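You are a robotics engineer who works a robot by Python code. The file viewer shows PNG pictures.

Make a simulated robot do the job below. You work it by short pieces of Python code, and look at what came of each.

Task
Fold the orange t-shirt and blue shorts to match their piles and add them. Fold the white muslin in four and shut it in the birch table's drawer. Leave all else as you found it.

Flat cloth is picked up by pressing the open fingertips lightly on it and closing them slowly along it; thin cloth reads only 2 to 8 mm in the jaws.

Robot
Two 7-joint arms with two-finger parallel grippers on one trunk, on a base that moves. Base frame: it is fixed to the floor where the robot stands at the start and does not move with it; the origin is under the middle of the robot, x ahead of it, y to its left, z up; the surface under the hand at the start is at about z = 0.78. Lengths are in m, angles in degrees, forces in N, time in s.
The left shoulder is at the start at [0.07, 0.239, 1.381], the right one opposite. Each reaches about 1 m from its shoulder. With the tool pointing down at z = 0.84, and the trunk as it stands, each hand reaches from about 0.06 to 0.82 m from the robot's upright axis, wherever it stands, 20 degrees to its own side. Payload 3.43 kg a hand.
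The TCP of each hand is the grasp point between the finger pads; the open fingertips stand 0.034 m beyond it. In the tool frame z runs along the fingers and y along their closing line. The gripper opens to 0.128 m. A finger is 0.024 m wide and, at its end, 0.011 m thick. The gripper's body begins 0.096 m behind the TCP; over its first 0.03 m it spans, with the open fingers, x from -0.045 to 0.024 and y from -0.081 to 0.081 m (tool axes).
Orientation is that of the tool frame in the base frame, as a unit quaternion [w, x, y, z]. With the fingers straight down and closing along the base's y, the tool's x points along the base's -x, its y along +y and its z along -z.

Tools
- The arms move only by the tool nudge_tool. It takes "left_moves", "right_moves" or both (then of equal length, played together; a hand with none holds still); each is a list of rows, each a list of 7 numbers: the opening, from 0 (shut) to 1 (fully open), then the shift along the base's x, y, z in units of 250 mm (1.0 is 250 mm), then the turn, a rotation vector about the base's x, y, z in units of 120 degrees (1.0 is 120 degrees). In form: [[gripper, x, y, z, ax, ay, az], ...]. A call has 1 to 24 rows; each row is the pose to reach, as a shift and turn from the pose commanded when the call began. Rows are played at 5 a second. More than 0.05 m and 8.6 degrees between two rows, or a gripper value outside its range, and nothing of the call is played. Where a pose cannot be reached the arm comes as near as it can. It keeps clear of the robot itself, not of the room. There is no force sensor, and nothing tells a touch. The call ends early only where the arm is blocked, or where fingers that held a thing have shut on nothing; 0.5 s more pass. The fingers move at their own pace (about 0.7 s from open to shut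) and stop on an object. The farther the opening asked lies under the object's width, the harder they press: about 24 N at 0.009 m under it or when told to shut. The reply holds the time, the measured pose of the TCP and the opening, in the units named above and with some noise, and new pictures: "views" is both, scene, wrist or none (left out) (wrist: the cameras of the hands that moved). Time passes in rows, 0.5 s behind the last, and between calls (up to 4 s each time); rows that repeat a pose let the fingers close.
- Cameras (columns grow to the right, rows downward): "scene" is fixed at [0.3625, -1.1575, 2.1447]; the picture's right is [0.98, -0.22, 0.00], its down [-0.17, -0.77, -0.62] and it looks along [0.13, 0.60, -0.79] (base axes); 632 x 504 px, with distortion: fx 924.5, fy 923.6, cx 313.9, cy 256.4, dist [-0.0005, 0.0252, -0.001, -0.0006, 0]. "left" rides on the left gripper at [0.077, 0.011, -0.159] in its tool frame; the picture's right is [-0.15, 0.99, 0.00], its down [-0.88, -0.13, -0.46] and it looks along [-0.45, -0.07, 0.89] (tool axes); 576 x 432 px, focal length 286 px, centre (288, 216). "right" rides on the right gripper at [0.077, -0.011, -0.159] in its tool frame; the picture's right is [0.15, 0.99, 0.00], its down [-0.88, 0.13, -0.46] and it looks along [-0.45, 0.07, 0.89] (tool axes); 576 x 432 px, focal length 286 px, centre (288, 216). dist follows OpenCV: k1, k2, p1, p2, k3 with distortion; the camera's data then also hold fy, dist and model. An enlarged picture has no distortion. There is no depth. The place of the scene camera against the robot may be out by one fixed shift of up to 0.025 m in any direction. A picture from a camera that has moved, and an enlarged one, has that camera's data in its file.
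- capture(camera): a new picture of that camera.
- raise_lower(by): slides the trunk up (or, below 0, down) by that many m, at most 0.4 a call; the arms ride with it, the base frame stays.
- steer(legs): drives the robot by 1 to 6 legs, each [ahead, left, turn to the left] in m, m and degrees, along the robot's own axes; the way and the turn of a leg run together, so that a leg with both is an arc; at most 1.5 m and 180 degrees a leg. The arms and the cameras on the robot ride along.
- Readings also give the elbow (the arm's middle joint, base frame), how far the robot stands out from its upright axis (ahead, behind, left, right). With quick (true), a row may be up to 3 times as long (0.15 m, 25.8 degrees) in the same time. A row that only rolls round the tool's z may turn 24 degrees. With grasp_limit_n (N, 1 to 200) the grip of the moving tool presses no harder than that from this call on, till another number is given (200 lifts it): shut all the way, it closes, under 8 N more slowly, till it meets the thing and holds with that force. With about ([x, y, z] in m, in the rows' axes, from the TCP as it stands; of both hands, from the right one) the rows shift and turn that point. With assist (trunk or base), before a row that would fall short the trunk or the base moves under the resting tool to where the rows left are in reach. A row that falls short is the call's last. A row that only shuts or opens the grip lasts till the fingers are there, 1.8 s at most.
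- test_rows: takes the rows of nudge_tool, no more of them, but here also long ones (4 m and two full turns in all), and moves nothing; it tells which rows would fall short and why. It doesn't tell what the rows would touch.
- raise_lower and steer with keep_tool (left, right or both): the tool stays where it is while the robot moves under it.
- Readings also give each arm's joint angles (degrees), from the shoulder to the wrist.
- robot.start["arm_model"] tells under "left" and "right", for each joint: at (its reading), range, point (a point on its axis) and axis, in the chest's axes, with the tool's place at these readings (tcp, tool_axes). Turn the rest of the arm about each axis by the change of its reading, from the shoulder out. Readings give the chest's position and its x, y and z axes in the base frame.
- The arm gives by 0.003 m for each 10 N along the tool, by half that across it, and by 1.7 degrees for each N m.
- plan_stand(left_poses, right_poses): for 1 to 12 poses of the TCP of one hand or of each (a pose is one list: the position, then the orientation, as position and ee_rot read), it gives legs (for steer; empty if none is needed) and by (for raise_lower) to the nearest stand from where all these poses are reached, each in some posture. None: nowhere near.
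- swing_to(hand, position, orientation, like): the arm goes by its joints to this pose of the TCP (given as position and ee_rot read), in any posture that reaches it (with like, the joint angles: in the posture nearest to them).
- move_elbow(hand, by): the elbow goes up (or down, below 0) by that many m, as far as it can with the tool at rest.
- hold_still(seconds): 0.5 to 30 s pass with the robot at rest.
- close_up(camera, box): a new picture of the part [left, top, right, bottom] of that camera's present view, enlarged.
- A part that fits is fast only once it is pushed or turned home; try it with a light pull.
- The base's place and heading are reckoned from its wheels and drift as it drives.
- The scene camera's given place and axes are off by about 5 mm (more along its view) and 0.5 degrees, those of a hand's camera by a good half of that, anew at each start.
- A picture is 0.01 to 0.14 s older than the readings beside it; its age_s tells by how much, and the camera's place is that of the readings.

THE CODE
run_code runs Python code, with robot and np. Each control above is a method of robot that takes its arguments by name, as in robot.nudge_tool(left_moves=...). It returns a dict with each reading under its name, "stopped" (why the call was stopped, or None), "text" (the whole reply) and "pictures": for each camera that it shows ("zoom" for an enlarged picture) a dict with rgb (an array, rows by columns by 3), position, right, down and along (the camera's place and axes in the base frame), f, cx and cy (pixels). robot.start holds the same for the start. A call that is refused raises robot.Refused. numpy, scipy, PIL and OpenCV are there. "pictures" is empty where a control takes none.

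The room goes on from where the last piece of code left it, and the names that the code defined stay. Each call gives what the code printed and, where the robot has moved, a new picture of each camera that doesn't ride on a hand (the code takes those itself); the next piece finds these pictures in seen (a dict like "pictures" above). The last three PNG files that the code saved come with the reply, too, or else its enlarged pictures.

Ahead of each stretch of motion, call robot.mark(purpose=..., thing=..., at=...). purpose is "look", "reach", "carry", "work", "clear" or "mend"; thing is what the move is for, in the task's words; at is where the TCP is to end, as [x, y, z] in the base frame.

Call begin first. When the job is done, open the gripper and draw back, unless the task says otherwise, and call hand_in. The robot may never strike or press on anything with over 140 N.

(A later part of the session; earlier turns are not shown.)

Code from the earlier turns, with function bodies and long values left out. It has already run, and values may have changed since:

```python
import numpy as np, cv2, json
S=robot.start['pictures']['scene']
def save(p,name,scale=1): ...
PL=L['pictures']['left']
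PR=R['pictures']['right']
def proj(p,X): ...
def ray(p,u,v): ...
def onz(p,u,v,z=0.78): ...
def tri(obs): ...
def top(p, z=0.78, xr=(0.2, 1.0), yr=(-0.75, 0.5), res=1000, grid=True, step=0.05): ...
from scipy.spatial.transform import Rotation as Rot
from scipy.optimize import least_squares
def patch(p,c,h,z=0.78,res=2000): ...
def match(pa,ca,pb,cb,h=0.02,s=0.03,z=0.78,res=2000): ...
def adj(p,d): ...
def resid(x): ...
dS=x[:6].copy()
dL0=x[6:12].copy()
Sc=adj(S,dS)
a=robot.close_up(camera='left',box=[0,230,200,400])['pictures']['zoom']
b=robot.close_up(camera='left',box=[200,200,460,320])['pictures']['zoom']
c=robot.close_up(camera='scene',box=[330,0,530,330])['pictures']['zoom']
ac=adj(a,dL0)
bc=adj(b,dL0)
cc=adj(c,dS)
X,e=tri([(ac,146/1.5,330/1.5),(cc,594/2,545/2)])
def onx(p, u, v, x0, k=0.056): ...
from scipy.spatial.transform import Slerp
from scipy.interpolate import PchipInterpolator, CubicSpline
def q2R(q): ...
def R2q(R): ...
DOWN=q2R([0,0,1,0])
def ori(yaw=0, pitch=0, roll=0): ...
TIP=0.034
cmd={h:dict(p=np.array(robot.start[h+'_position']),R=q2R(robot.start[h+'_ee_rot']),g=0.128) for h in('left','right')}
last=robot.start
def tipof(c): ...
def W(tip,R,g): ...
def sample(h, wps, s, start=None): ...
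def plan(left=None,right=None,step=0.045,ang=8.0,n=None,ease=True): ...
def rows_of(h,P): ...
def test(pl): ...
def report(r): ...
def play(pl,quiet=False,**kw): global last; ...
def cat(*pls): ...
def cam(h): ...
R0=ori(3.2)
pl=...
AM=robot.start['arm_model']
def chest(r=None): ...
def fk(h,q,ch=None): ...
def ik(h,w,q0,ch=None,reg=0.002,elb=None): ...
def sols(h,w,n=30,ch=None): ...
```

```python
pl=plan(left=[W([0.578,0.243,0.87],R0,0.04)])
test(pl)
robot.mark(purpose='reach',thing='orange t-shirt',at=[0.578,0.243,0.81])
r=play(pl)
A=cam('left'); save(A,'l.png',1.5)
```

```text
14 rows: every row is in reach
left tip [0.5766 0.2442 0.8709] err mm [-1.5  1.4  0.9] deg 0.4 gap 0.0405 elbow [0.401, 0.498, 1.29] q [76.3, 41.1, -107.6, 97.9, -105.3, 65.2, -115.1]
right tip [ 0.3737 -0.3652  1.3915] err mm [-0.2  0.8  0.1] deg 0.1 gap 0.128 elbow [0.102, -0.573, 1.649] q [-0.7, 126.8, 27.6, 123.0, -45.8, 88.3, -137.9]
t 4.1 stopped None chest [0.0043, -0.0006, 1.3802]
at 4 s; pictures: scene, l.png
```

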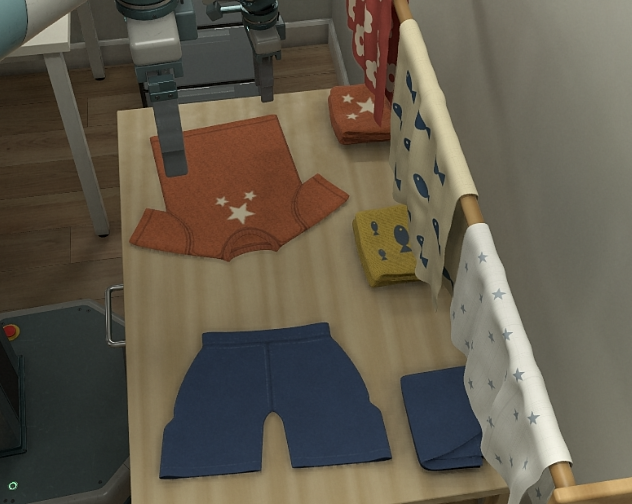

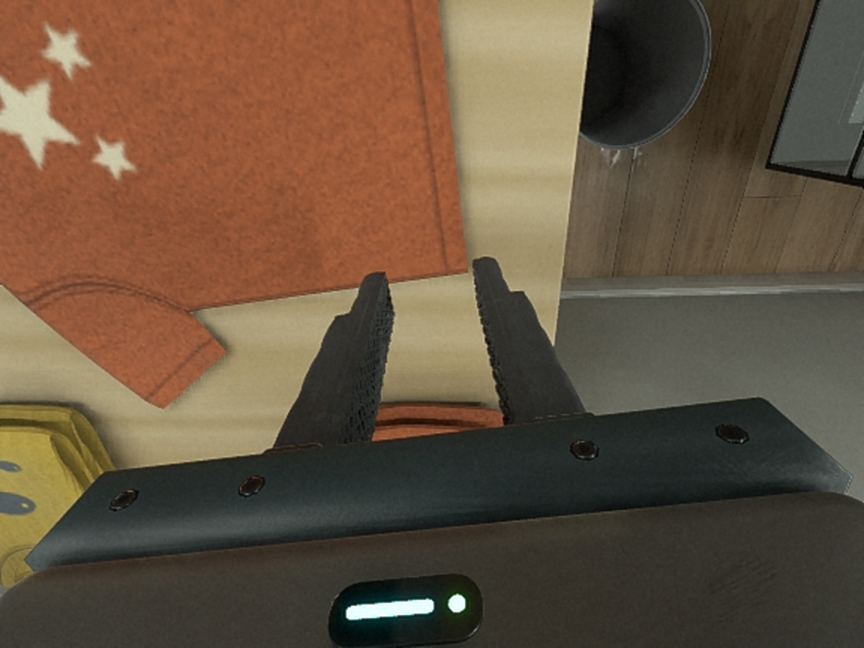

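```python
def tool_pts(h,r,pts):
    return np.array(r[h+'_position'])+q2R(r[h+'_ee_rot']).apply(pts)
g=last['left_finger_gap']/2
print(proj(A,tool_pts('left',last,[[0.012,g,TIP],[0.012,-g,TIP],[-0.012,-g,TIP]]))*1.5)
print(proj(PL,tool_pts('left',robot.start,[[0.012,.064,TIP],[0.012,-.064,TIP],[-0.012,-.064,TIP]]))*1.5)
w=W([0.362,0.229,0.875],R0,0.128)
q,e=ik('right',w,np.array([55,-14,-107,85,58,-78,98.]));print(q.round(0),e,fk('right',q)[2].round(2))
robot.mark(purpose='reach',thing='orange t-shirt',at=[0.362,0.229,0.81])
try:
    r=robot.swing_to(hand='right',position=[float(v) for v in w['p']],orientation=R2q(w['R']),like=[float(v) for v in q]); last=r
    cmd['right']=w; print(r['text']); report(r)
    B=cam('right'); save(B,'r.png',1.5)
except robot.Refused as e: print('refused',e)
```

```text
[[472.20738893 254.58555315]
 [387.01515204 266.57518442]
 [396.25278529 311.88912566]]
[[566.87867564 240.47627454]
 [297.44716761 278.5481998 ]
 [311.0925905  322.65311937]]
[  62.  -14. -101.   88.   63.  -86.  103.] 0.00011900944820881135 [[ 0.07 -0.16  1.38]
 [ 0.07 -0.24  1.38]
 [ 0.18 -0.21  1.32]
 [ 0.43 -0.1   1.18]
 [ 0.42  0.01  1.16]
 [ 0.36  0.23  1.15]
 [ 0.36  0.23  1.09]]
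refused it found no way there; nothing moved
at 4 s; pictures: scene
```

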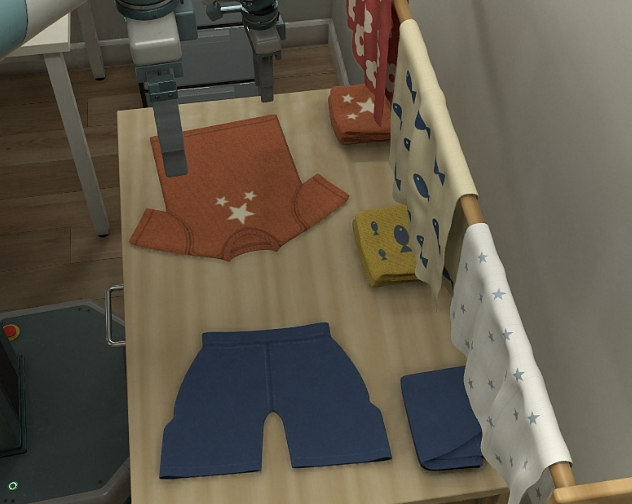

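```python
for mid in ([0.40,-0.36,1.0],[0.33,-0.25,1.0],[0.45,-0.45,1.0]):
    pl=plan(right=[W(mid,ori(0),0.08),W([0.362,0.229,0.87],R0,0.04)]); print(mid); test(pl)
for tip,yaw in(([0.362,0.229,0.78],0),([0.33,-0.03,1.15],60),([0.45,-0.03,1.05],60),([0.63,-0.03,0.79],60)):
    for el in ([0.3,-0.4,1.05],[0.4,-0.4,1.3]):
        q,e=ik('right',W(tip,ori(yaw),0),np.array([57,-10,-100,80,-120,75,-110.]),elb=np.array(el));print(tip,q.round(0),round(e,3),fk('right',q)[2][3].round(2))
```

```text
[0.4, -0.36, 1.0]
24 rows: right hand would fall short: row 12, 13, 14, 15, 16, 17, 18, 19, 20, 21, 22, 23, 24 (row 12: joint 1, 2 at its end (1 is at the shoulder); short by 0.017 m and 0.0 degrees; another posture of the arm reaches the last pose; with assist the robot looks for a place from which the rows are in reach)
[0.33, -0.25, 1.0]
22 rows: right hand would fall short: row 5, 6, 7, 8, 9, 10, 11, 12, 13, 14, 15, 16, 17, 18, 19, 20, 21, 22 (row 5: joint 4 at its end (1 is at the shoulder); short by 0.012 m and 0.0 degrees; another posture of the arm reaches the last pose; with assist the robot looks for a place from which the rows are in reach)
[0.45, -0.45, 1.0]
27 rows: right hand would fall short: row 13, 14, 15, 16, 17, 18, 19, 20, 21, 22, 23, 24 (row 13: joint 1, 2 at its end (1 is at the shoulder); short by 0.054 m and 0.0 degrees; another posture of the arm reaches the last pose; with assist the robot looks for a place from which the rows are in reach)
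[0.362, 0.229, 0.78] [  40.  -13.  -89.   77. -140.   91.  -91.] 0.004 [ 0.34 -0.11  1.07]
[0.362, 0.229, 0.78] [  57.  -16. -110.   77. -119.   75.  -78.] 0.004 [ 0.4  -0.09  1.15]
[0.33, -0.03, 1.15] [  75.   12.  -67.  140.  -85.  114. -114.] 0.005 [ 0.48 -0.3   1.28]
[0.33, -0.03, 1.15] [  82.   15.  -74.  140.  -84.  105. -115.] 0.002 [ 0.49 -0.31  1.33]
[0.45, -0.03, 1.05] [  61.   18.  -67.  122. -108.  114. -146.] 0.003 [ 0.44 -0.34  1.19]
[0.45, -0.03, 1.05] [  78.   22.  -86.  122. -100.   95. -141.] 0.001 [ 0.47 -0.37  1.3 ]
[0.63, -0.03, 0.79] [  78.    6. -127.   69.  -90.   50. -171.] 1.092 [ 0.49 -0.26  1.27]
[0.63, -0.03, 0.79] [  78.    6. -127.   69.  -90.   50. -171.] 1.092 [ 0.49 -0.26  1.27]
at 4 s; pictures: scene
```

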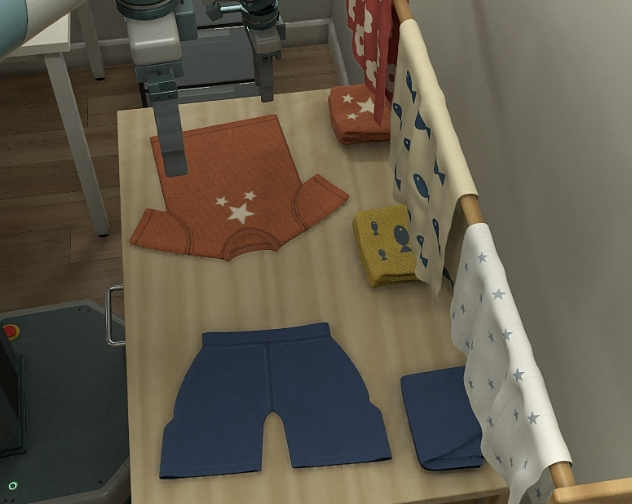

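```python
a=robot.close_up(camera='scene',box=[60,0,320,200])['pictures']['zoom']
im=a['rgb'].copy(); ac=adj(a,dS)
for h in('left','right'):
    s=1 if h=='left' else -1
    for uv in proj(ac,tool_pts(h,last,[[0.077,0.011*s,-0.159],[0,0,TIP],[0,0,-0.096]])): cv2.circle(im,tuple(int(v) for v in uv),3,(255,0,0),-1)
save(im,'z1.png',2)
```

```text
at 4 s; pictures: z1.png
```

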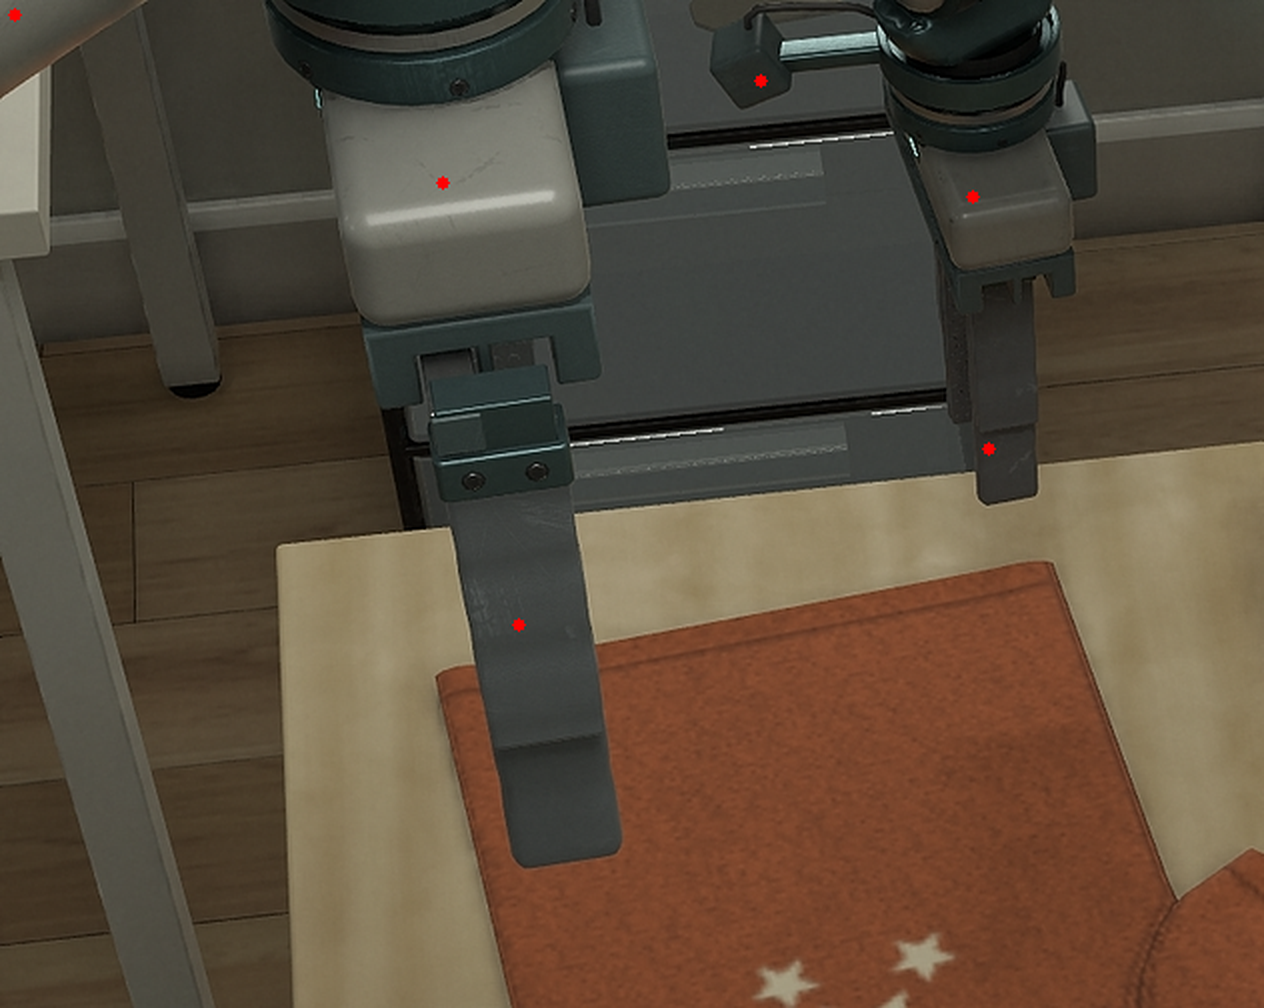

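```python
RR=ori(-8)
w=W([0.362,0.229,0.875],RR,0.128)
q,e=ik('right',w,np.array([62,-14,-101,88,-117,86,-72.]));print(q.round(0),e,fk('right',q)[2].round(2))
q0=np.array(last['right_joint angles'])
for s in np.linspace(0,1,7):
    p,R_,pts,_=fk('right',q0+(q-q0)*s);print(p.round(2),pts[3].round(2),pts[5].round(2))
robot.mark(purpose='reach',thing='orange t-shirt',at=[0.362,0.229,0.81])
try:
    r=robot.swing_to(hand='right',position=[float(v) for v in w['p']],orientation=R2q(w['R']),like=[float(v) for v in q]); last=r
    cmd['right']=w; report(r)
    B=cam('right'); save(B,'r.png',1.5)
except robot.Refused as e: print('refused',e)
```

```text
[  61.  -14. -100.   88. -118.   87.  -66.] 6.738778088573461e-05 [[ 0.07 -0.16  1.38]
 [ 0.07 -0.24  1.38]
 [ 0.18 -0.21  1.32]
 [ 0.42 -0.1   1.18]
 [ 0.42  0.01  1.16]
 [ 0.36  0.23  1.15]
 [ 0.36  0.23  1.09]]
[ 0.37 -0.36  1.43] [ 0.1  -0.57  1.65] [ 0.37 -0.36  1.66]
[ 0.4  -0.46  1.32] [ 0.08 -0.65  1.49] [ 0.39 -0.52  1.54]
[ 0.44 -0.44  1.15] [ 0.13 -0.66  1.31] [ 0.45 -0.55  1.36]
[ 0.47 -0.29  1.01] [ 0.22 -0.58  1.18] [ 0.52 -0.43  1.2 ]
[ 0.46 -0.09  0.93] [ 0.33 -0.45  1.11] [ 0.55 -0.19  1.12]
[0.41 0.1  0.91] [ 0.41 -0.28  1.12] [0.5  0.05 1.13]
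[0.36 0.23 0.91] [ 0.42 -0.1   1.18] [0.36 0.23 1.15]
refused it found no way there; nothing moved
at 4 s; pictures: scene
```

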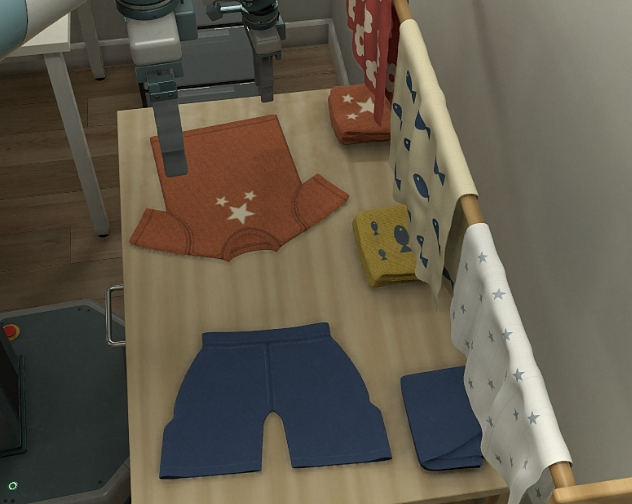

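```python
def dev(h,q0,q1):
    P=np.array([fk(h,q0+(q1-q0)*s)[0] for s in np.linspace(0,1,15)]);a,b=P[0],P[-1];d=(b-a)/np.linalg.norm(b-a)
    t=np.clip((P-a)@d,0,np.linalg.norm(b-a));return np.linalg.norm(P-a-np.outer(t,d),axis=1).max()
c=[]
for tip in([0.42,-0.1,0.95],[0.42,-0.2,1.0],[0.42,-0.28,1.05],[0.42,-0.32,1.0]):
    w=W(tip,ori(-4),0.128)
    q,e=ik('right',w,np.array([50,35,-65,110,-110,90,-110.]));print(tip,q.round(0),round(e,4),fk('right',q)[2][3].round(2),dev('right',q0,q).round(3)); c.append((w,q))
```

```text
[0.42, -0.1, 0.95] [  51.   30.  -72.  127. -120.  106.  -89.] 0.0005 [ 0.37 -0.43  1.14] 0.208
[0.42, -0.2, 1.0] [  53.   45.  -66.  134. -111.  104.  -95.] 0.0004 [ 0.34 -0.52  1.2 ] 0.171
[0.42, -0.28, 1.05] [  56.   58.  -60.  136. -102.  102. -104.] 0.0003 [ 0.29 -0.58  1.25] 0.142
[0.42, -0.32, 1.0] [  50.   64.  -62.  133. -108.   95. -112.] 0.0003 [ 0.24 -0.61  1.25] 0.137
at 4 s; pictures: none, as the robot has not moved
```

```python
w,q=c[1]
robot.mark(purpose='reach',thing='orange t-shirt',at=[0.362,0.229,0.81])
try:
    r=robot.swing_to(hand='right',position=[float(v) for v in w['p']],orientation=R2q(w['R']),like=[float(v) for v in q]); last=r
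    cmd['right']=w; report(r)
    B0=cam('right'); save(B0,'r0.png',1.5)
    zsh=robot.close_up(camera='right',box=[60,130,260,280])['pictures']['zoom']; save(zsh,'z1.png',1.5)
    pl=plan(right=[W([0.362,0.229,0.87],RR,0.04)]); t=test(pl)
    if 'every row' in t['text']:
        play(pl); B=cam('right'); save(B,'r.png',1.5)
except robot.Refused as e: print('refused',e)
```

```text
refused it found no way there; nothing moved
at 4 s; pictures: scene
```

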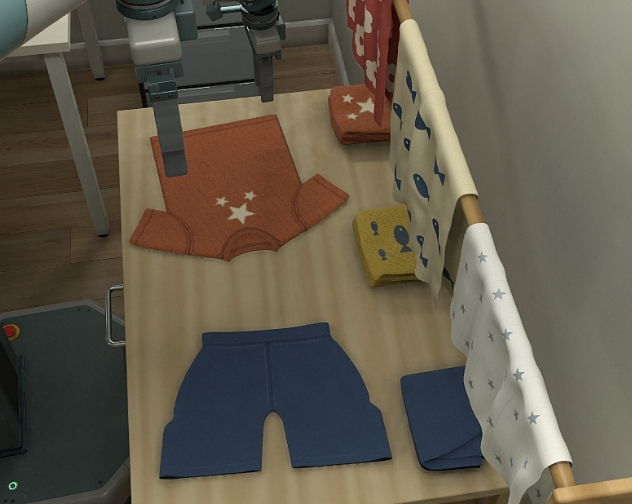

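```python
cands=[(W([0.362,0.229,0.875],RR,0.128),None),c[2],c[3]]
for w,q in cands:
    try:
        kw={} if q is None else dict(like=[float(v) for v in q])
        r=robot.swing_to(hand='right',position=[float(v) for v in w['p']],orientation=R2q(w['R']),**kw); last=r
        cmd['right']=w; report(r); B0=cam('right'); save(B0,'r0.png',1.5); break
    except robot.Refused as e: print('refused',e)
```

```text
refused it found no way there; nothing moved
left tip [0.5767 0.2441 0.871 ] err mm [-1.4  1.3  1. ] deg 0.4 gap 0.0405 elbow [0.401, 0.498, 1.291] q [76.2, 41.1, -107.6, 97.9, -105.4, 65.1, -115.0]
right tip [ 0.4207 -0.2801  1.0494] err mm [ 0.7 -0.2 -0.6] deg 0.2 gap 0.128 elbow [0.289, -0.586, 1.252] q [55.5, 57.5, -59.5, 136.7, -102.2, 103.0, -103.0]
t 8.6 stopped None chest [0.0052, -0.0004, 1.3815]
at 9 s; pictures: scene, r0.png
```

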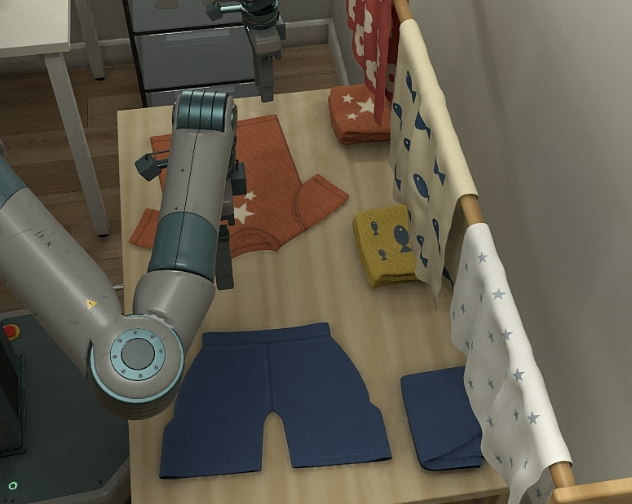

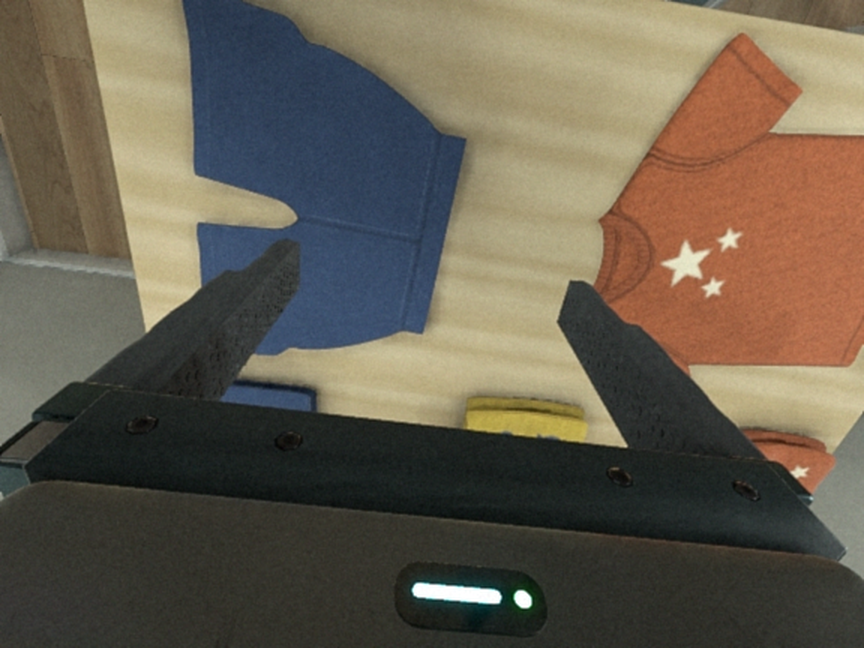

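```python
pl=plan(right=[W([0.362,0.229,0.87],RR,0.04)]); t=test(pl)
if 'every row' in t['text']:
    play(pl); B=cam('right'); save(B,'r.png',1.5)
```

```text
14 rows: every row is in reach
left tip [0.5767 0.2453 0.8708] err mm [-1.4  2.5  0.8] deg 0.4 gap 0.0405 elbow [0.401, 0.497, 1.291] q [76.3, 41.0, -107.6, 98.1, -105.4, 65.2, -114.8]
right tip [0.3622 0.2293 0.8698] err mm [ 0.1  0.4 -0.2] deg 0.4 gap 0.0402 elbow [0.406, -0.106, 1.15] q [55.8, -13.7, -95.8, 88.1, -123.5, 91.9, -69.2]
t 12.6 stopped None chest [0.0055, 0.0026, 1.3814]
at 13 s; pictures: scene, r.png
```

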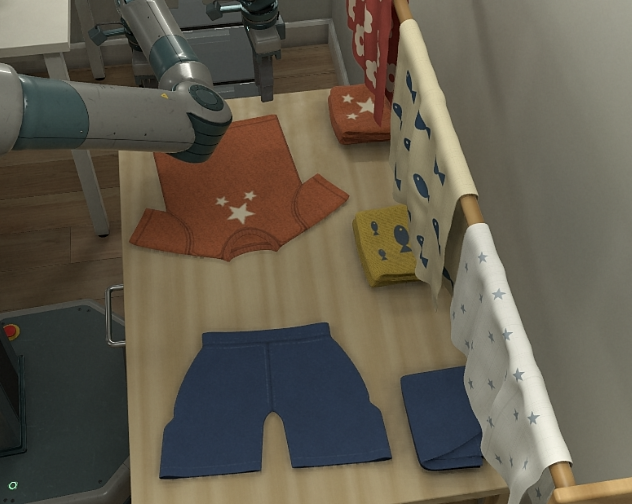

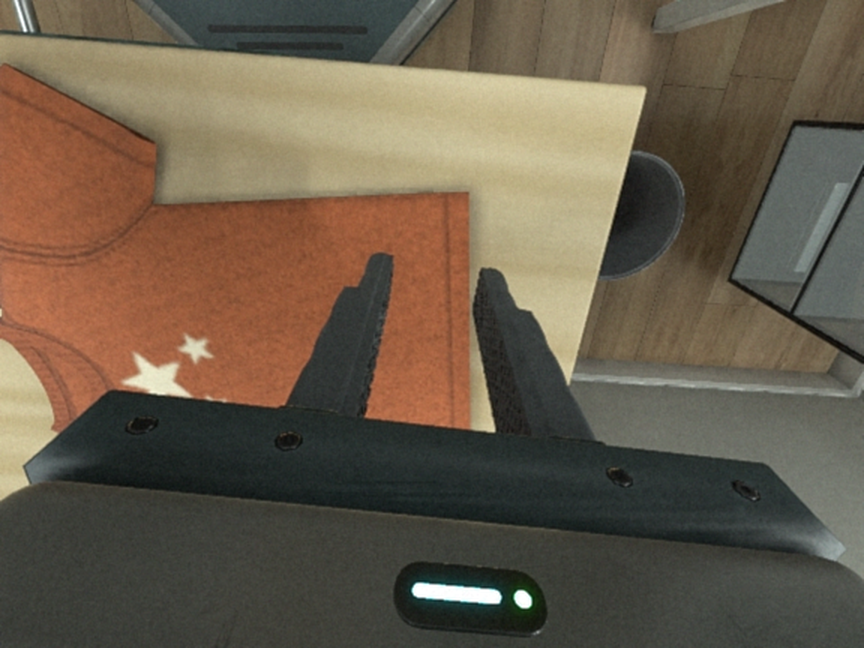

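```python
def adjc(p,d):
    # correction in the camera's own axes
    M=np.stack([p['right'],p['down'],p['along']],1)
    return adj(p,np.r_[M@d[:3],M@d[3:6]])
A=cam('left')
views={'S':(S,'S'),'PL':(PL,'L'),'PR':(PR,'R'),'A':(A,'L'),'B0':(B0,'R'),'B':(B,'R')}
F=[(0.603,0.267),(0.484,0.012),(0.509,0.053),(0.452,0.052),(0.535,-0.092),(0.442,-0.097),(0.347,0.047),(0.269,-0.015),(0.311,0.062),(0.464,-0.423),(0.477,-0.529),(0.427,-0.521),(0.633,-0.549),(0.269,-0.503),(0.277,0.353),(0.635,-0.458),(0.338,0.255),(0.615,0.062),(0.697,0.003),(0.652,0.075)]
OB=[]
for i,f in enumerate(F):
    o={'S':proj(Sc,[*f,0.781])[0]}
    for k,(p,t) in views.items():
        if k=='S':continue
        X,s=match(Sc,f,p,f,h=0.014,s=0.015,z=0.781); uv=proj(p,X)[0]
        if s>0.93 and 10<uv[0]<566 and 10<uv[1]<420:o[k]=uv
    OB.append(o);print(f,list(o))
def resid(x):
    d={'L':x[6:12],'R':x[12:18]}
    cams={k:(adj(p,x[:6]) if t=='S' else adjc(p,d[t])) for k,(p,t) in views.items()}
    r=[]
    for n,o in enumerate(OB):
        P=x[19+3*n:22+3*n]
        for k,uv in o.items(): r+=list((proj(cams[k],P)[0]-uv)/0.7)
        r.append((P[2]-x[18]-(0.004 if n!=14 else 0))/0.0015)
    r+=list(x[0:3]/0.014)+list(x[3:6]/np.radians(0.4))
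    for o in(6,12): r+=list(x[o:o+3]/0.002)+list(x[o+3:o+6]/np.radians(0.25))
    return np.array(r)
x0=np.r_[dS,np.zeros(12),0.778,np.array([[*f,0.781] for f in F]).ravel()]
sol=least_squares(resid,x0,loss='soft_l1'); x=sol.x
print('S',x[:3].round(4),np.degrees(x[3:6]).round(2));print('L',x[6:9].round(4),np.degrees(x[9:12]).round(2));print('R',x[12:15].round(4),np.degrees(x[15:18]).round(2));print(x[18],sol.cost, np.sqrt(np.linalg.inv(sol.jac.T@sol.jac)[18,18]))
print(x[19:].reshape(-1,3).round(4))
dS=x[:6].copy(); dC={'left':x[6:12].copy(),'right':x[12:18].copy()}
for h,p in(('left',A),('right',B)):
    g=last[h+'_finger_gap']/2
    print(h,proj(adjc(p,dC[h]),tool_pts(h,last,[[0.012,g,TIP],[0.012,-g,TIP]]))*1.5)
```

```text
(0.603, 0.267) ['S', 'PL', 'PR', 'B0']
(0.484, 0.012) ['S', 'PL', 'PR', 'B0']
(0.509, 0.053) ['S', 'PL', 'PR', 'A', 'B0']
(0.452, 0.052) ['S', 'PL', 'PR', 'A', 'B0', 'B']
(0.535, -0.092) ['S', 'PL', 'PR']
(0.442, -0.097) ['S', 'PL', 'PR', 'B0']
(0.347, 0.047) ['S', 'PL', 'PR', 'B0']
(0.269, -0.015) ['S', 'PR', 'B0']
(0.311, 0.062) ['S', 'PR', 'B0']
(0.464, -0.423) ['S', 'PL', 'PR', 'B0']
(0.477, -0.529) ['S', 'PL', 'PR', 'B0']
(0.427, -0.521) ['S', 'PL', 'PR', 'B0']
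(0.633, -0.549) ['S', 'PL', 'PR']
(0.269, -0.503) ['S', 'PL', 'PR']
(0.277, 0.353) ['S', 'PR', 'B']
(0.635, -0.458) ['S', 'PL', 'PR', 'B0']
(0.338, 0.255) ['S', 'PR', 'B']
(0.615, 0.062) ['S', 'PL']
(0.697, 0.003) ['S']
(0.652, 0.075) ['S', 'PL']
S [ 0.0096  0.0084 -0.0095] [-0.34  0.03  0.01]
L [-0.0004 -0.0015 -0.0005] [0.16 0.2  0.11]
R [0.0001 0.0011 0.0002] [-0.1   0.    0.15]
0.7784586729287134 8.69729434225762 0.0019590204948368188
[[ 0.6013  0.2649  0.7824]
 [ 0.4827  0.0105  0.7826]
 [ 0.5077  0.0517  0.7823]
 [ 0.451   0.0507  0.7824]
 [ 0.5338 -0.0915  0.7819]
 [ 0.4407 -0.0965  0.7818]
 [ 0.3461  0.0458  0.7824]
 [ 0.2684 -0.0149  0.7822]
 [ 0.3099  0.0601  0.7827]
 [ 0.4629 -0.4216  0.7813]
 [ 0.476  -0.5287  0.7823]
 [ 0.4255 -0.5208  0.7824]
 [ 0.6312 -0.5496  0.7833]
 [ 0.2683 -0.504   0.7837]
 [ 0.2757  0.3563  0.7783]
 [ 0.633  -0.4593  0.7832]
 [ 0.337   0.2527  0.7825]
 [ 0.6134  0.0606  0.7825]
 [ 0.6953  0.0018  0.7825]
 [ 0.6501  0.0732  0.7826]]
left [[471.59565563 258.92000747]
 [386.63195631 270.88555456]]
right [[476.27892391 264.45662216]
 [391.74716809 252.7103312 ]]
at 13 s; pictures: none, as the robot has not moved
```

```python
ZT=0.7785
def cam(h):
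    p=robot.capture(camera=h)['pictures'][h]
    return adj(p,dS) if h=='scene' else adjc(p,dC[h])
def zoom(h,box):
    p=robot.close_up(camera=h,box=box)['pictures']['zoom']
    return adj(p,dS) if h=='scene' else adjc(p,dC[h])
def sync(r=None):
    r=r or last
    for h in('left','right'): cmd[h]['p']=np.array(r[h+'_position'])
sync()
H1=np.array([0.6013,0.2649]);H2=np.array([0.337,0.2527]);u=(H1-H2)/np.linalg.norm(H1-H2);v=np.array([u[1],-u[0]])
gl=H1-0.024*u+0.028*v; gr=H2+0.024*u+0.028*v; print(gl,gr)
RL=ori(2.6)
pl=cat(plan(left=[W([*gl,ZT+0.012],RL,0.04)],right=[W([*gr,ZT+0.012],RR,0.04)],n=4),plan_end:=dict(left=[W([*gl,ZT+0.005],RL,0.04),W([*gl,ZT+0.0005],RL,0.04)],right=[W([*gr,ZT+0.005],RR,0.04),W([*gr,ZT+0.0005],RR,0.04)]))
robot.mark(purpose='reach',thing='orange t-shirt',at=[float(gl[0]),float(gl[1]),ZT+TIP])
play(pl)
def both(name='w.png',box=[200,110,380,245]):
    a=zoom('left',box);b=zoom('right',box); save(np.hstack([a['rgb'],b['rgb']]),name); return a,b
both();
```

```text
[0.57861662 0.23582313] [0.36226557 0.22583644]
left tip [0.5787 0.2352 0.7827] err mm [-0.  -0.7  3.7] deg 0.3 gap 0.0405 elbow [0.407, 0.464, 1.237] q [68.4, 35.6, -108.7, 87.5, -109.3, 59.1, -117.0]
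right tip [0.362  0.2254 0.7827] err mm [-0.5 -0.3  3.7] deg 0.4 gap 0.0402 elbow [0.38, -0.107, 1.115] q [50.3, -13.6, -101.0, 78.5, -128.3, 83.1, -73.7]
t 14.1 stopped None chest [0.004, 0.0017, 1.3811]
at 14 s; pictures: scene, w.png
```

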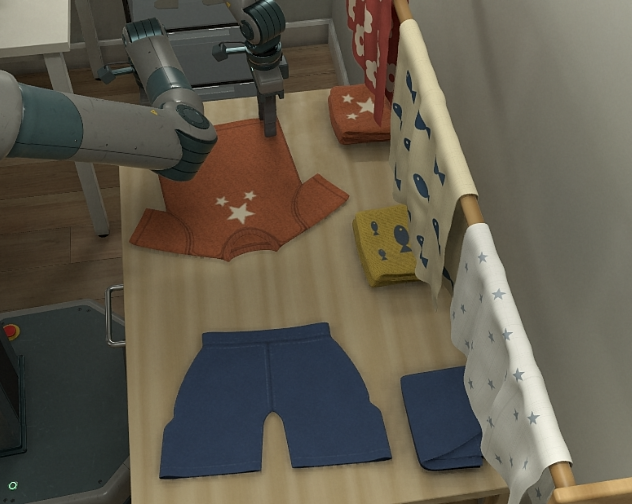

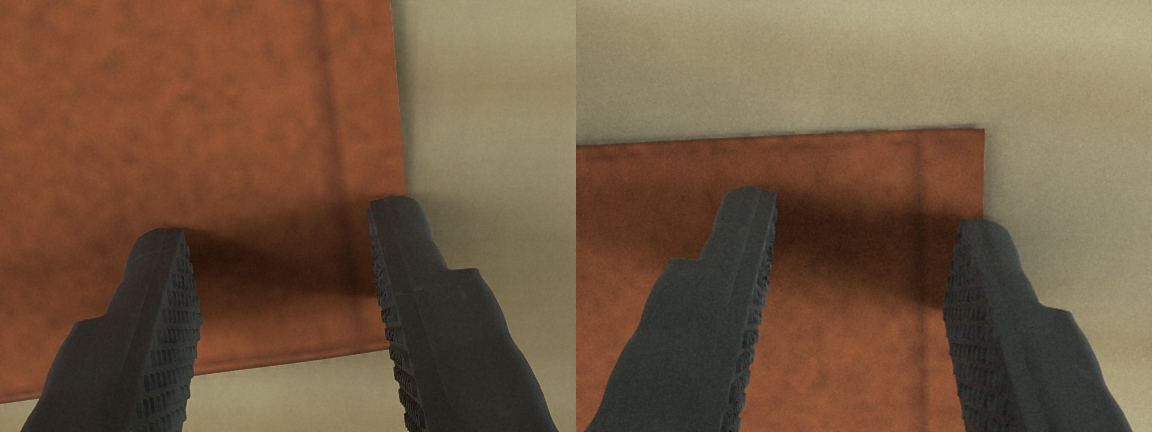

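```python
def grip(hands,gs,dz=None):
    out={}
    for h in hands:
        out[h]=[dict(p=cmd[h]['p']+np.array([0,0,0 if dz is None else dz[i]]),R=cmd[h]['R'],g=g) for i,g in enumerate(gs)]
    return out
robot.mark(purpose='work',thing='orange t-shirt',at=[float(v) for v in cmd['left']['p']])
play(grip(['left','right'],[0.033,0.026,0.019,0.012,0.006,0.0],dz=[0.001]*6))
both();
```

```text
left tip [0.5792 0.2347 0.7827] err mm [ 0.5 -1.   2.7] deg 0.3 gap 0.0035 elbow [0.406, 0.464, 1.237] q [68.4, 35.7, -108.6, 87.5, -109.2, 58.9, -117.3]
right tip [0.3617 0.2259 0.7826] err mm [-0.5 -0.   2.6] deg 0.3 gap 0.0035 elbow [0.378, -0.109, 1.112] q [49.6, -13.4, -99.9, 78.5, -128.8, 83.5, -74.5]
t 21.7 stopped None chest [0.0041, 0.0017, 1.3808]
at 22 s; pictures: scene, w.png
```

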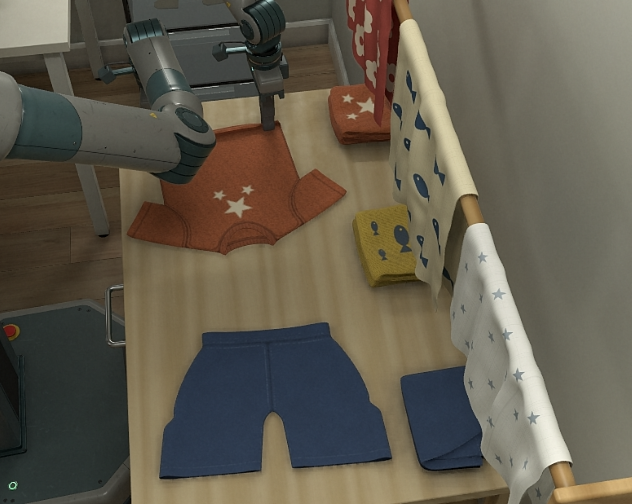

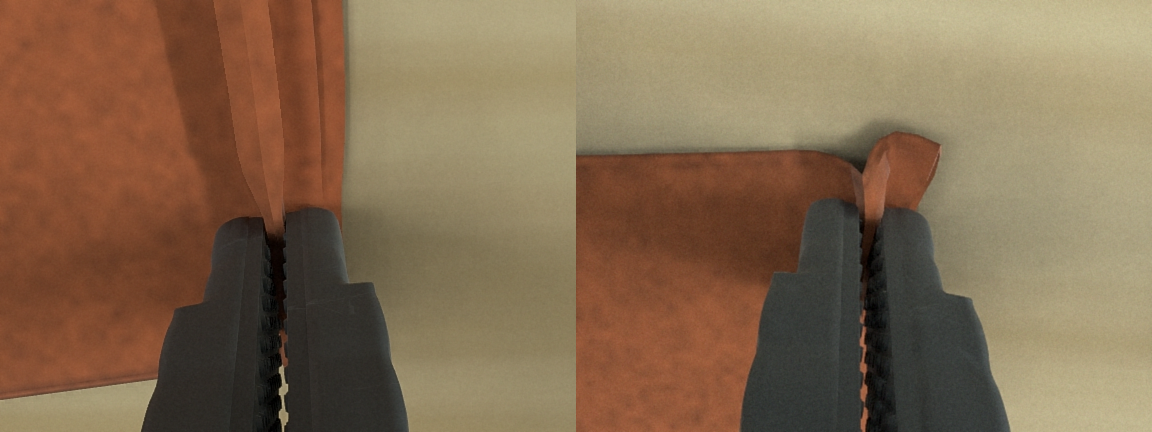

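```python
D=0.2160
def pair(c,th,yl,yr,pitch=0,g=0.0,d=None):
    d=d or D; e=np.array([np.cos(np.radians(th)),np.sin(np.radians(th)),0])*d/2; c=np.array(c,float)
    return W(c+e,ori(yl,pitch),g),W(c-e,ori(yr,pitch),g)
def densepair(keys,m=6):
    # keys: rows of [cx,cy,cz,theta,yawL,yawR,pitch,d]
    keys=np.array(keys,float);t=np.arange(len(keys));s=np.linspace(0,len(keys)-1,m*(len(keys)-1)+1)[1:]
    K=PchipInterpolator(t,keys)(s);P=[pair(k[:3],k[3],k[4],k[5],k[6],0.0,k[7]) for k in K]
    return [p[0] for p in P],[p[1] for p in P]
def plan_dense(left=None,right=None,step=0.04,ang=7.5,ease=True):
    # like plan, for waypoints that already lie close together (linear between them)
    d={h:[cmd[h]]+w for h,w in(('left',left),('right',right)) if w}
    K=len(next(iter(d.values())))-1; cost=np.zeros(K)
    for h,P in d.items():
        dp=np.linalg.norm(np.diff([k['p'] for k in P],axis=0),axis=1)/step
        Rs=Rot.concatenate([k['R'] for k in P]); da=np.degrees((Rs[1:]*Rs[:-1].inv()).magnitude())/ang
        cost=np.maximum(cost,np.maximum(dp,da))
    c=np.r_[0,np.cumsum(cost+1e-6)];N=int(np.ceil(c[-1]))+(1 if ease else 0);w=np.ones(N)
    if ease and N>=3:w[0]=0.5;w[-1]=0.5
    ss=np.clip(np.interp(np.cumsum(w)/w.sum()*c[-1],c,np.arange(K+1)),0,K);out={}
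    for h,P in d.items():
        t=np.arange(K+1);T=np.array([tipof(k) for k in P]);T=np.stack([np.interp(ss,t,T[:,i]) for i in range(3)],1)
        Rs=Slerp(t,Rot.concatenate([k['R'] for k in P]))(ss);G=np.interp(ss,t,[k['g'] for k in P])
        out[h]=[W(T[i],Rs[i],G[i]) for i in range(N)]
    return out
k_up=[[0.4704,0.2308,0.78,2.6,2.6,-8,0,0.2165],[0.465,0.15,0.95,4,4,-7,0,D],[0.44,0.08,1.11,22,22,5,-4,D],[0.37,0.07,1.14,60,60,35,-15,D],[0.285,0.07,1.13,86.4,86.4,56,-28,D]]
k_dn=[[0.285,0.07,1.13,86.4,86.4,56,-28,D],[0.30,0.07,1.07,86.4,86.4,56,-25,D],[0.45,0.061,0.925,86.4,86.4,55,-12,D],[0.605,0.051,0.787,86.4,86.4,52,0,D]]
l1,r1=densepair(k_up);l2,r2=densepair(k_dn)
test(plan_dense(l1+l2,r1+r2));
```

```text
32 rows: every row is in reach
at 22 s; pictures: scene
```

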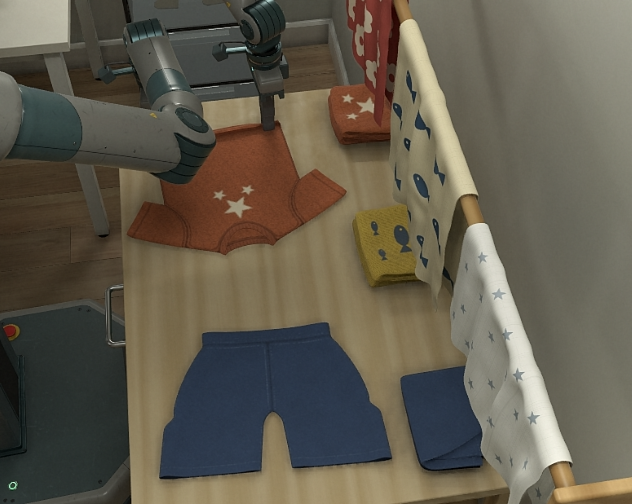

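```python
robot.mark(purpose='carry',thing='orange t-shirt',at=[0.29,0.07,1.16])
play(plan_dense(l1,r1))
a=zoom('scene',[40,0,340,280]); save(a,'z1.png',1.5)
save(np.hstack([cam('left')['rgb'],cam('right')['rgb']]),'w.png')
```

```text
left tip [0.2916 0.1772 1.1305] err mm [-0.1 -0.7  0.5] deg 0.2 gap 0.0035 elbow [0.401, 0.51, 1.422] q [98.2, 43.3, -102.0, 137.4, -62.4, 80.8, -4.7]
right tip [ 0.2779 -0.0383  1.1306] err mm [-0.4 -0.5  0.7] deg 0.4 gap 0.0035 elbow [0.471, -0.357, 1.281] q [74.8, 20.1, -75.7, 131.1, -68.8, 95.9, -122.2]
t 26.6 stopped None chest [0.0053, 0.0009, 1.3809]
at 28 s; pictures: scene, z1.png, w.png
```

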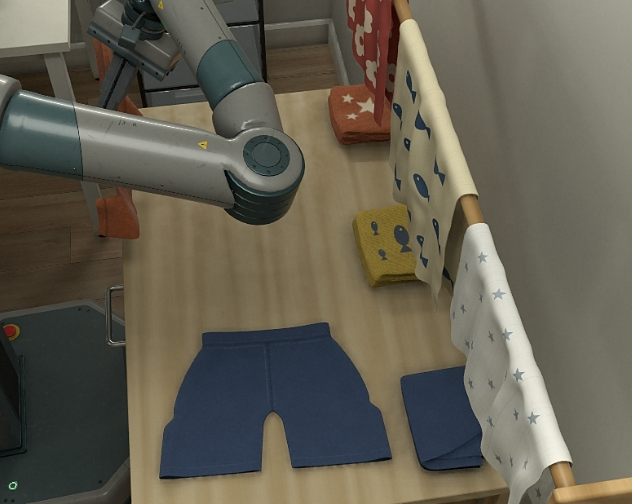

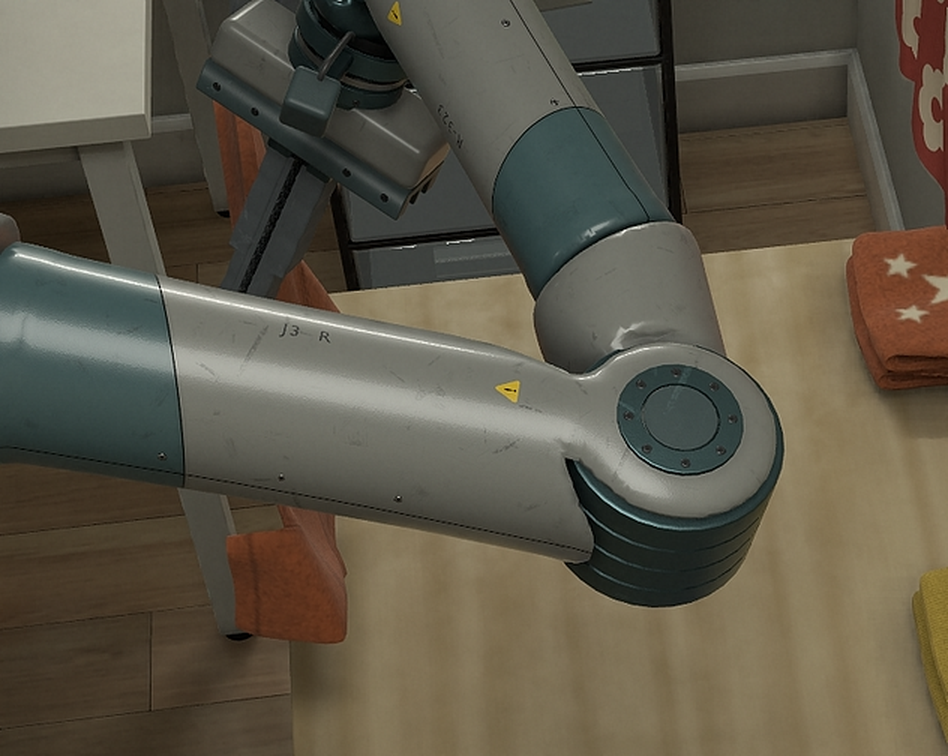

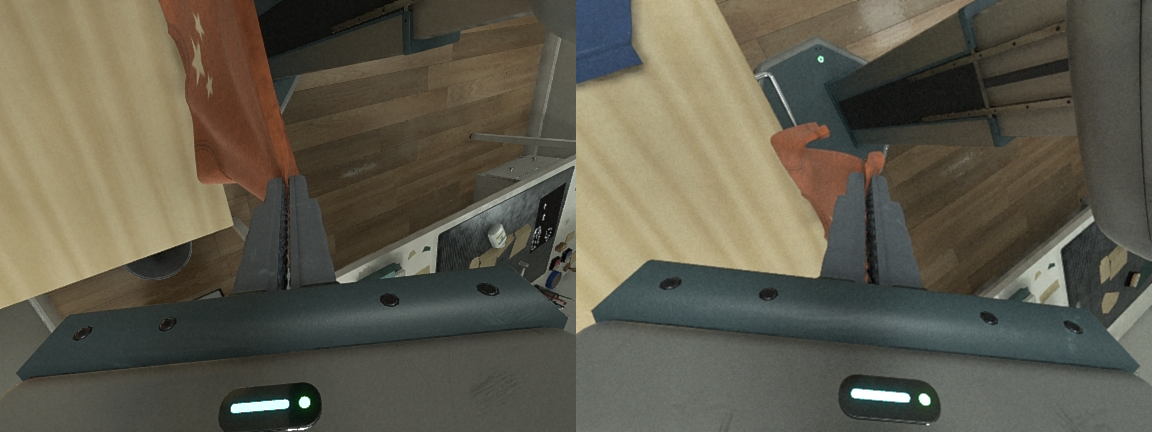

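```python
k_dn=[[0.285,0.07,1.13,86.4,86.4,56,-28,D],[0.305,0.069,1.075,86.4,86.4,56,-25,D],[0.455,0.061,0.935,86.4,86.4,55,-12,D],[0.61,0.051,0.792,86.4,86.4,52,0,D]]
l2,r2=densepair(k_dn)
robot.mark(purpose='carry',thing='orange t-shirt',at=[0.61,0.05,0.826])
play(plan_dense(l2,r2,step=0.035))
a=zoom('scene',[100,60,400,340]); save(a,'z1.png',1.5)
save(np.hstack([cam('left')['rgb'],cam('right')['rgb']]),'w.png')
```

```text
left tip [0.6162 0.1573 0.7918] err mm [-0.5 -1.5 -0.2] deg 0.3 gap 0.0032 elbow [0.447, 0.392, 1.244] q [71.7, 24.9, -111.2, 79.4, -103.1, 59.2, -32.5]
right tip [ 0.6028 -0.0575  0.7925] err mm [-0.2 -0.7  0.5] deg 0.4 gap 0.0035 elbow [0.433, -0.333, 1.17] q [60.0, 16.9, -91.3, 76.9, -116.4, 74.4, -168.3]
t 31.1 stopped None chest [0.0065, 0.0005, 1.3806]
at 32 s; pictures: scene, z1.png, w.png
```

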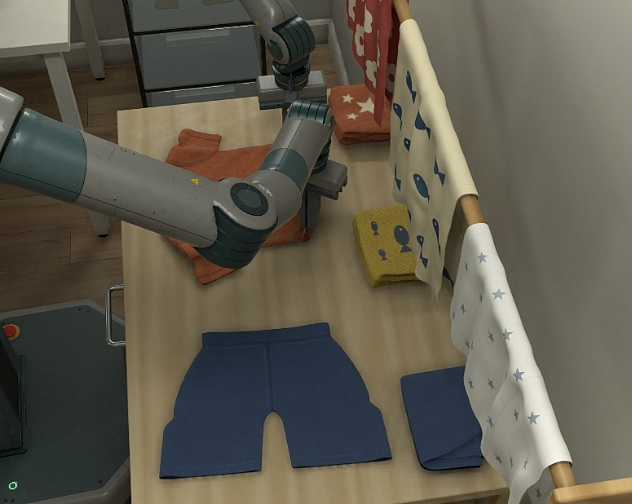

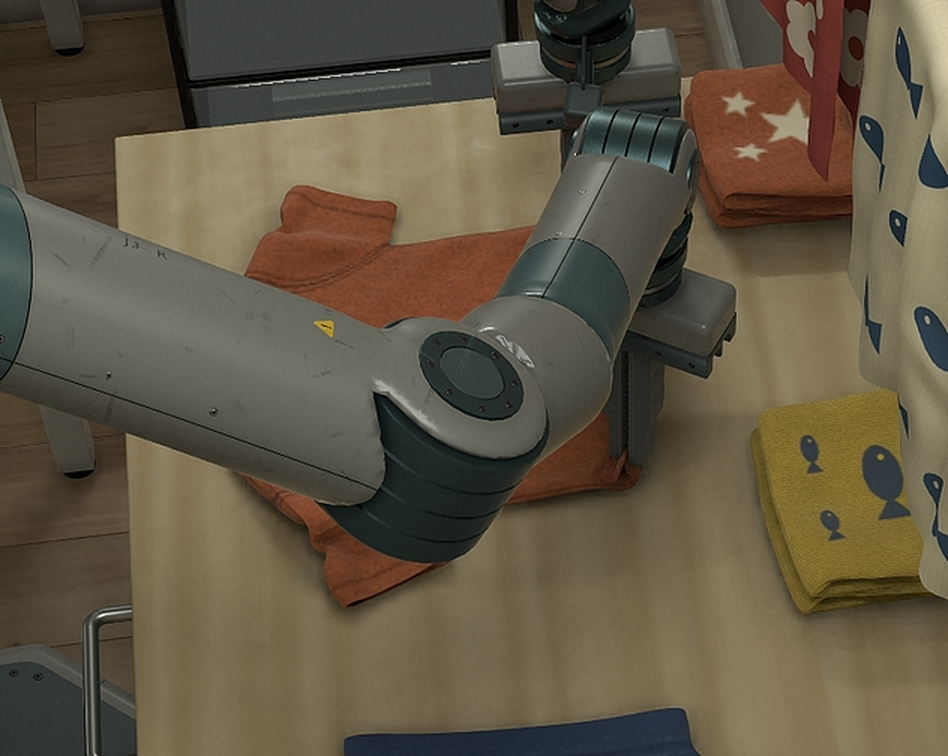

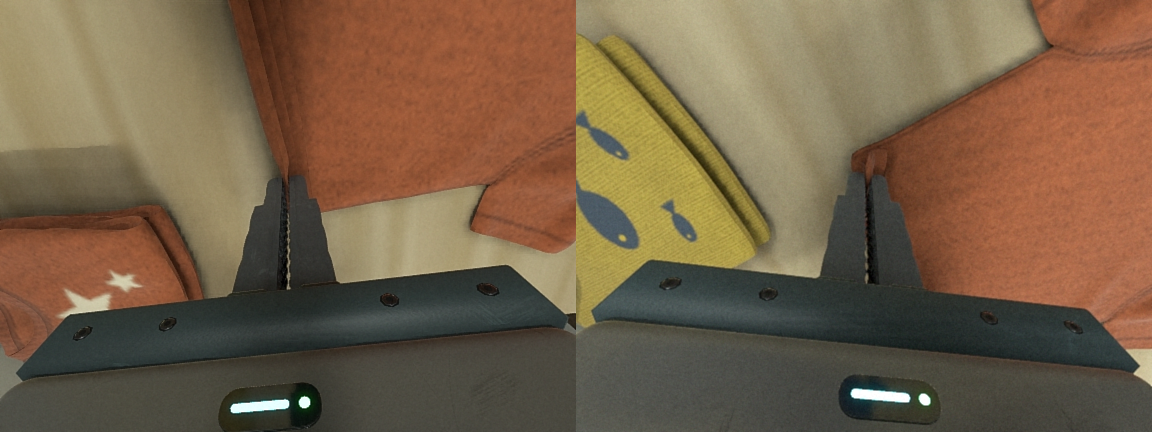

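```python
def rel(h,lst):
    t=tipof(cmd[h]);return [W(t+np.array(d),cmd[h]['R'],g) for d,g in lst]
seq=[([0.003,0,-0.001],0.012),([0.015,0,-0.002],0.02),([0.03,0,-0.002],0.02),([0.04,0,0.006],0.02),([0.04,0,0.03],0.025)]
p1=dict(left=rel('left',seq),right=rel('right',seq))
keep={h:dict(cmd[h]) for h in cmd}
for h in cmd: cmd[h]=p1[h][-1]
p2=plan(left=[W([0.60,0.17,0.90],ori(0),0.032)],right=[W([0.42,0.06,0.94],ori(0),0.04)])
cmd.update(keep)
pl=cat(p1,p2);t=test(pl)
if 'every row' in t['text']:
    robot.mark(purpose='clear',thing='orange t-shirt',at=[0.60,0.17,0.934])
    play(pl)
    A=cam('left');B=cam('right')
    save(np.hstack([A['rgb'],B['rgb']]),'w.png')
    save(np.hstack([top(p,0.782,(0.24,0.74),(-0.2,0.32),1200) for p in (A,B)]),'t.png')
```

```text
17 rows: every row is in reach
left tip [0.6    0.1689 0.8992] err mm [-0.1 -0.9 -0.8] deg 0.4 gap 0.0313 elbow [0.451, 0.432, 1.33] q [84.2, 30.6, -114.9, 95.0, -98.6, 62.4, -112.4]
right tip [0.4205 0.0595 0.9403] err mm [ 0.4 -0.4  0.3] deg 0.3 gap 0.0383 elbow [0.472, -0.273, 1.235] q [70.3, 8.8, -97.1, 112.2, -112.1, 88.5, -75.1]
t 35.7 stopped None chest [0.006, 0.0013, 1.3825]
at 36 s; pictures: scene, w.png, t.png
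```

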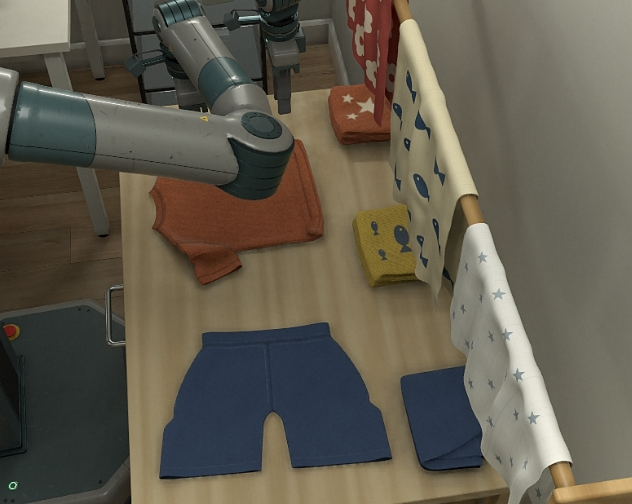

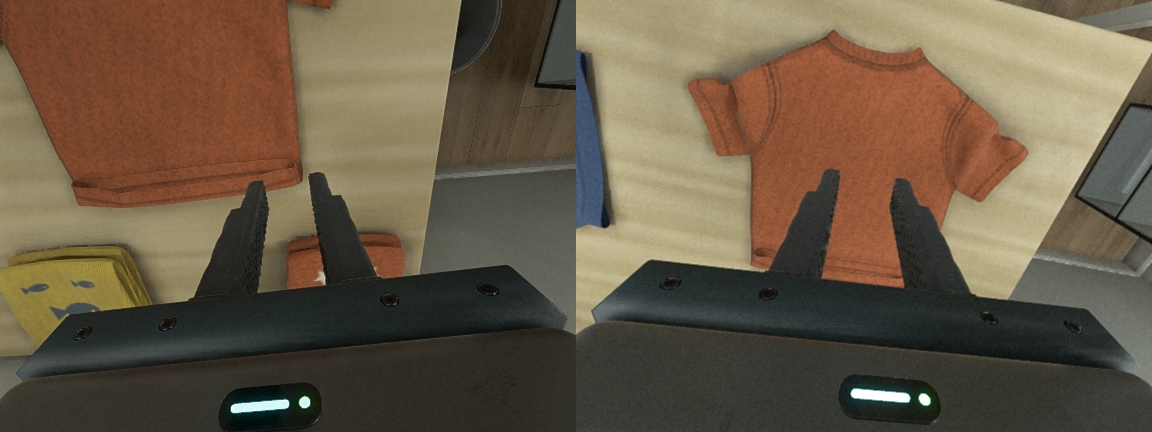

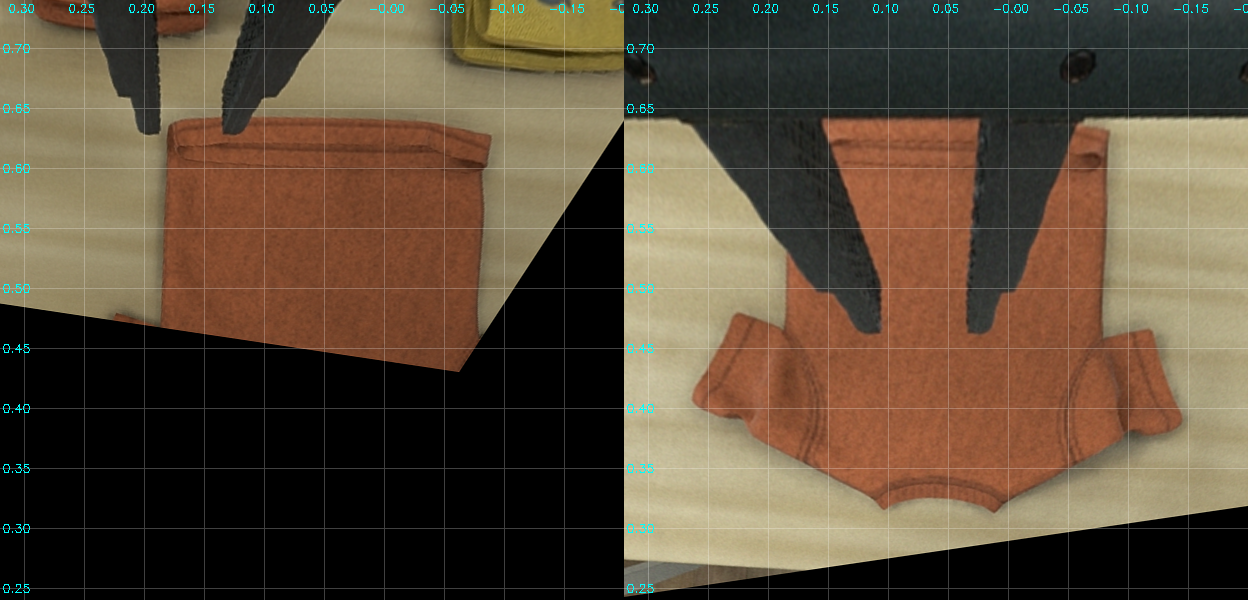

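```python
a=zoom('left',[60,140,190,237]);b=zoom('left',[200,125,330,222]);c=zoom('scene',[265,170,355,250])
save(np.hstack([a['rgb'],b['rgb']]),'w.png');save(c,'z1.png',1.5)
```

```text
at 36 s; pictures: w.png, z1.png
```

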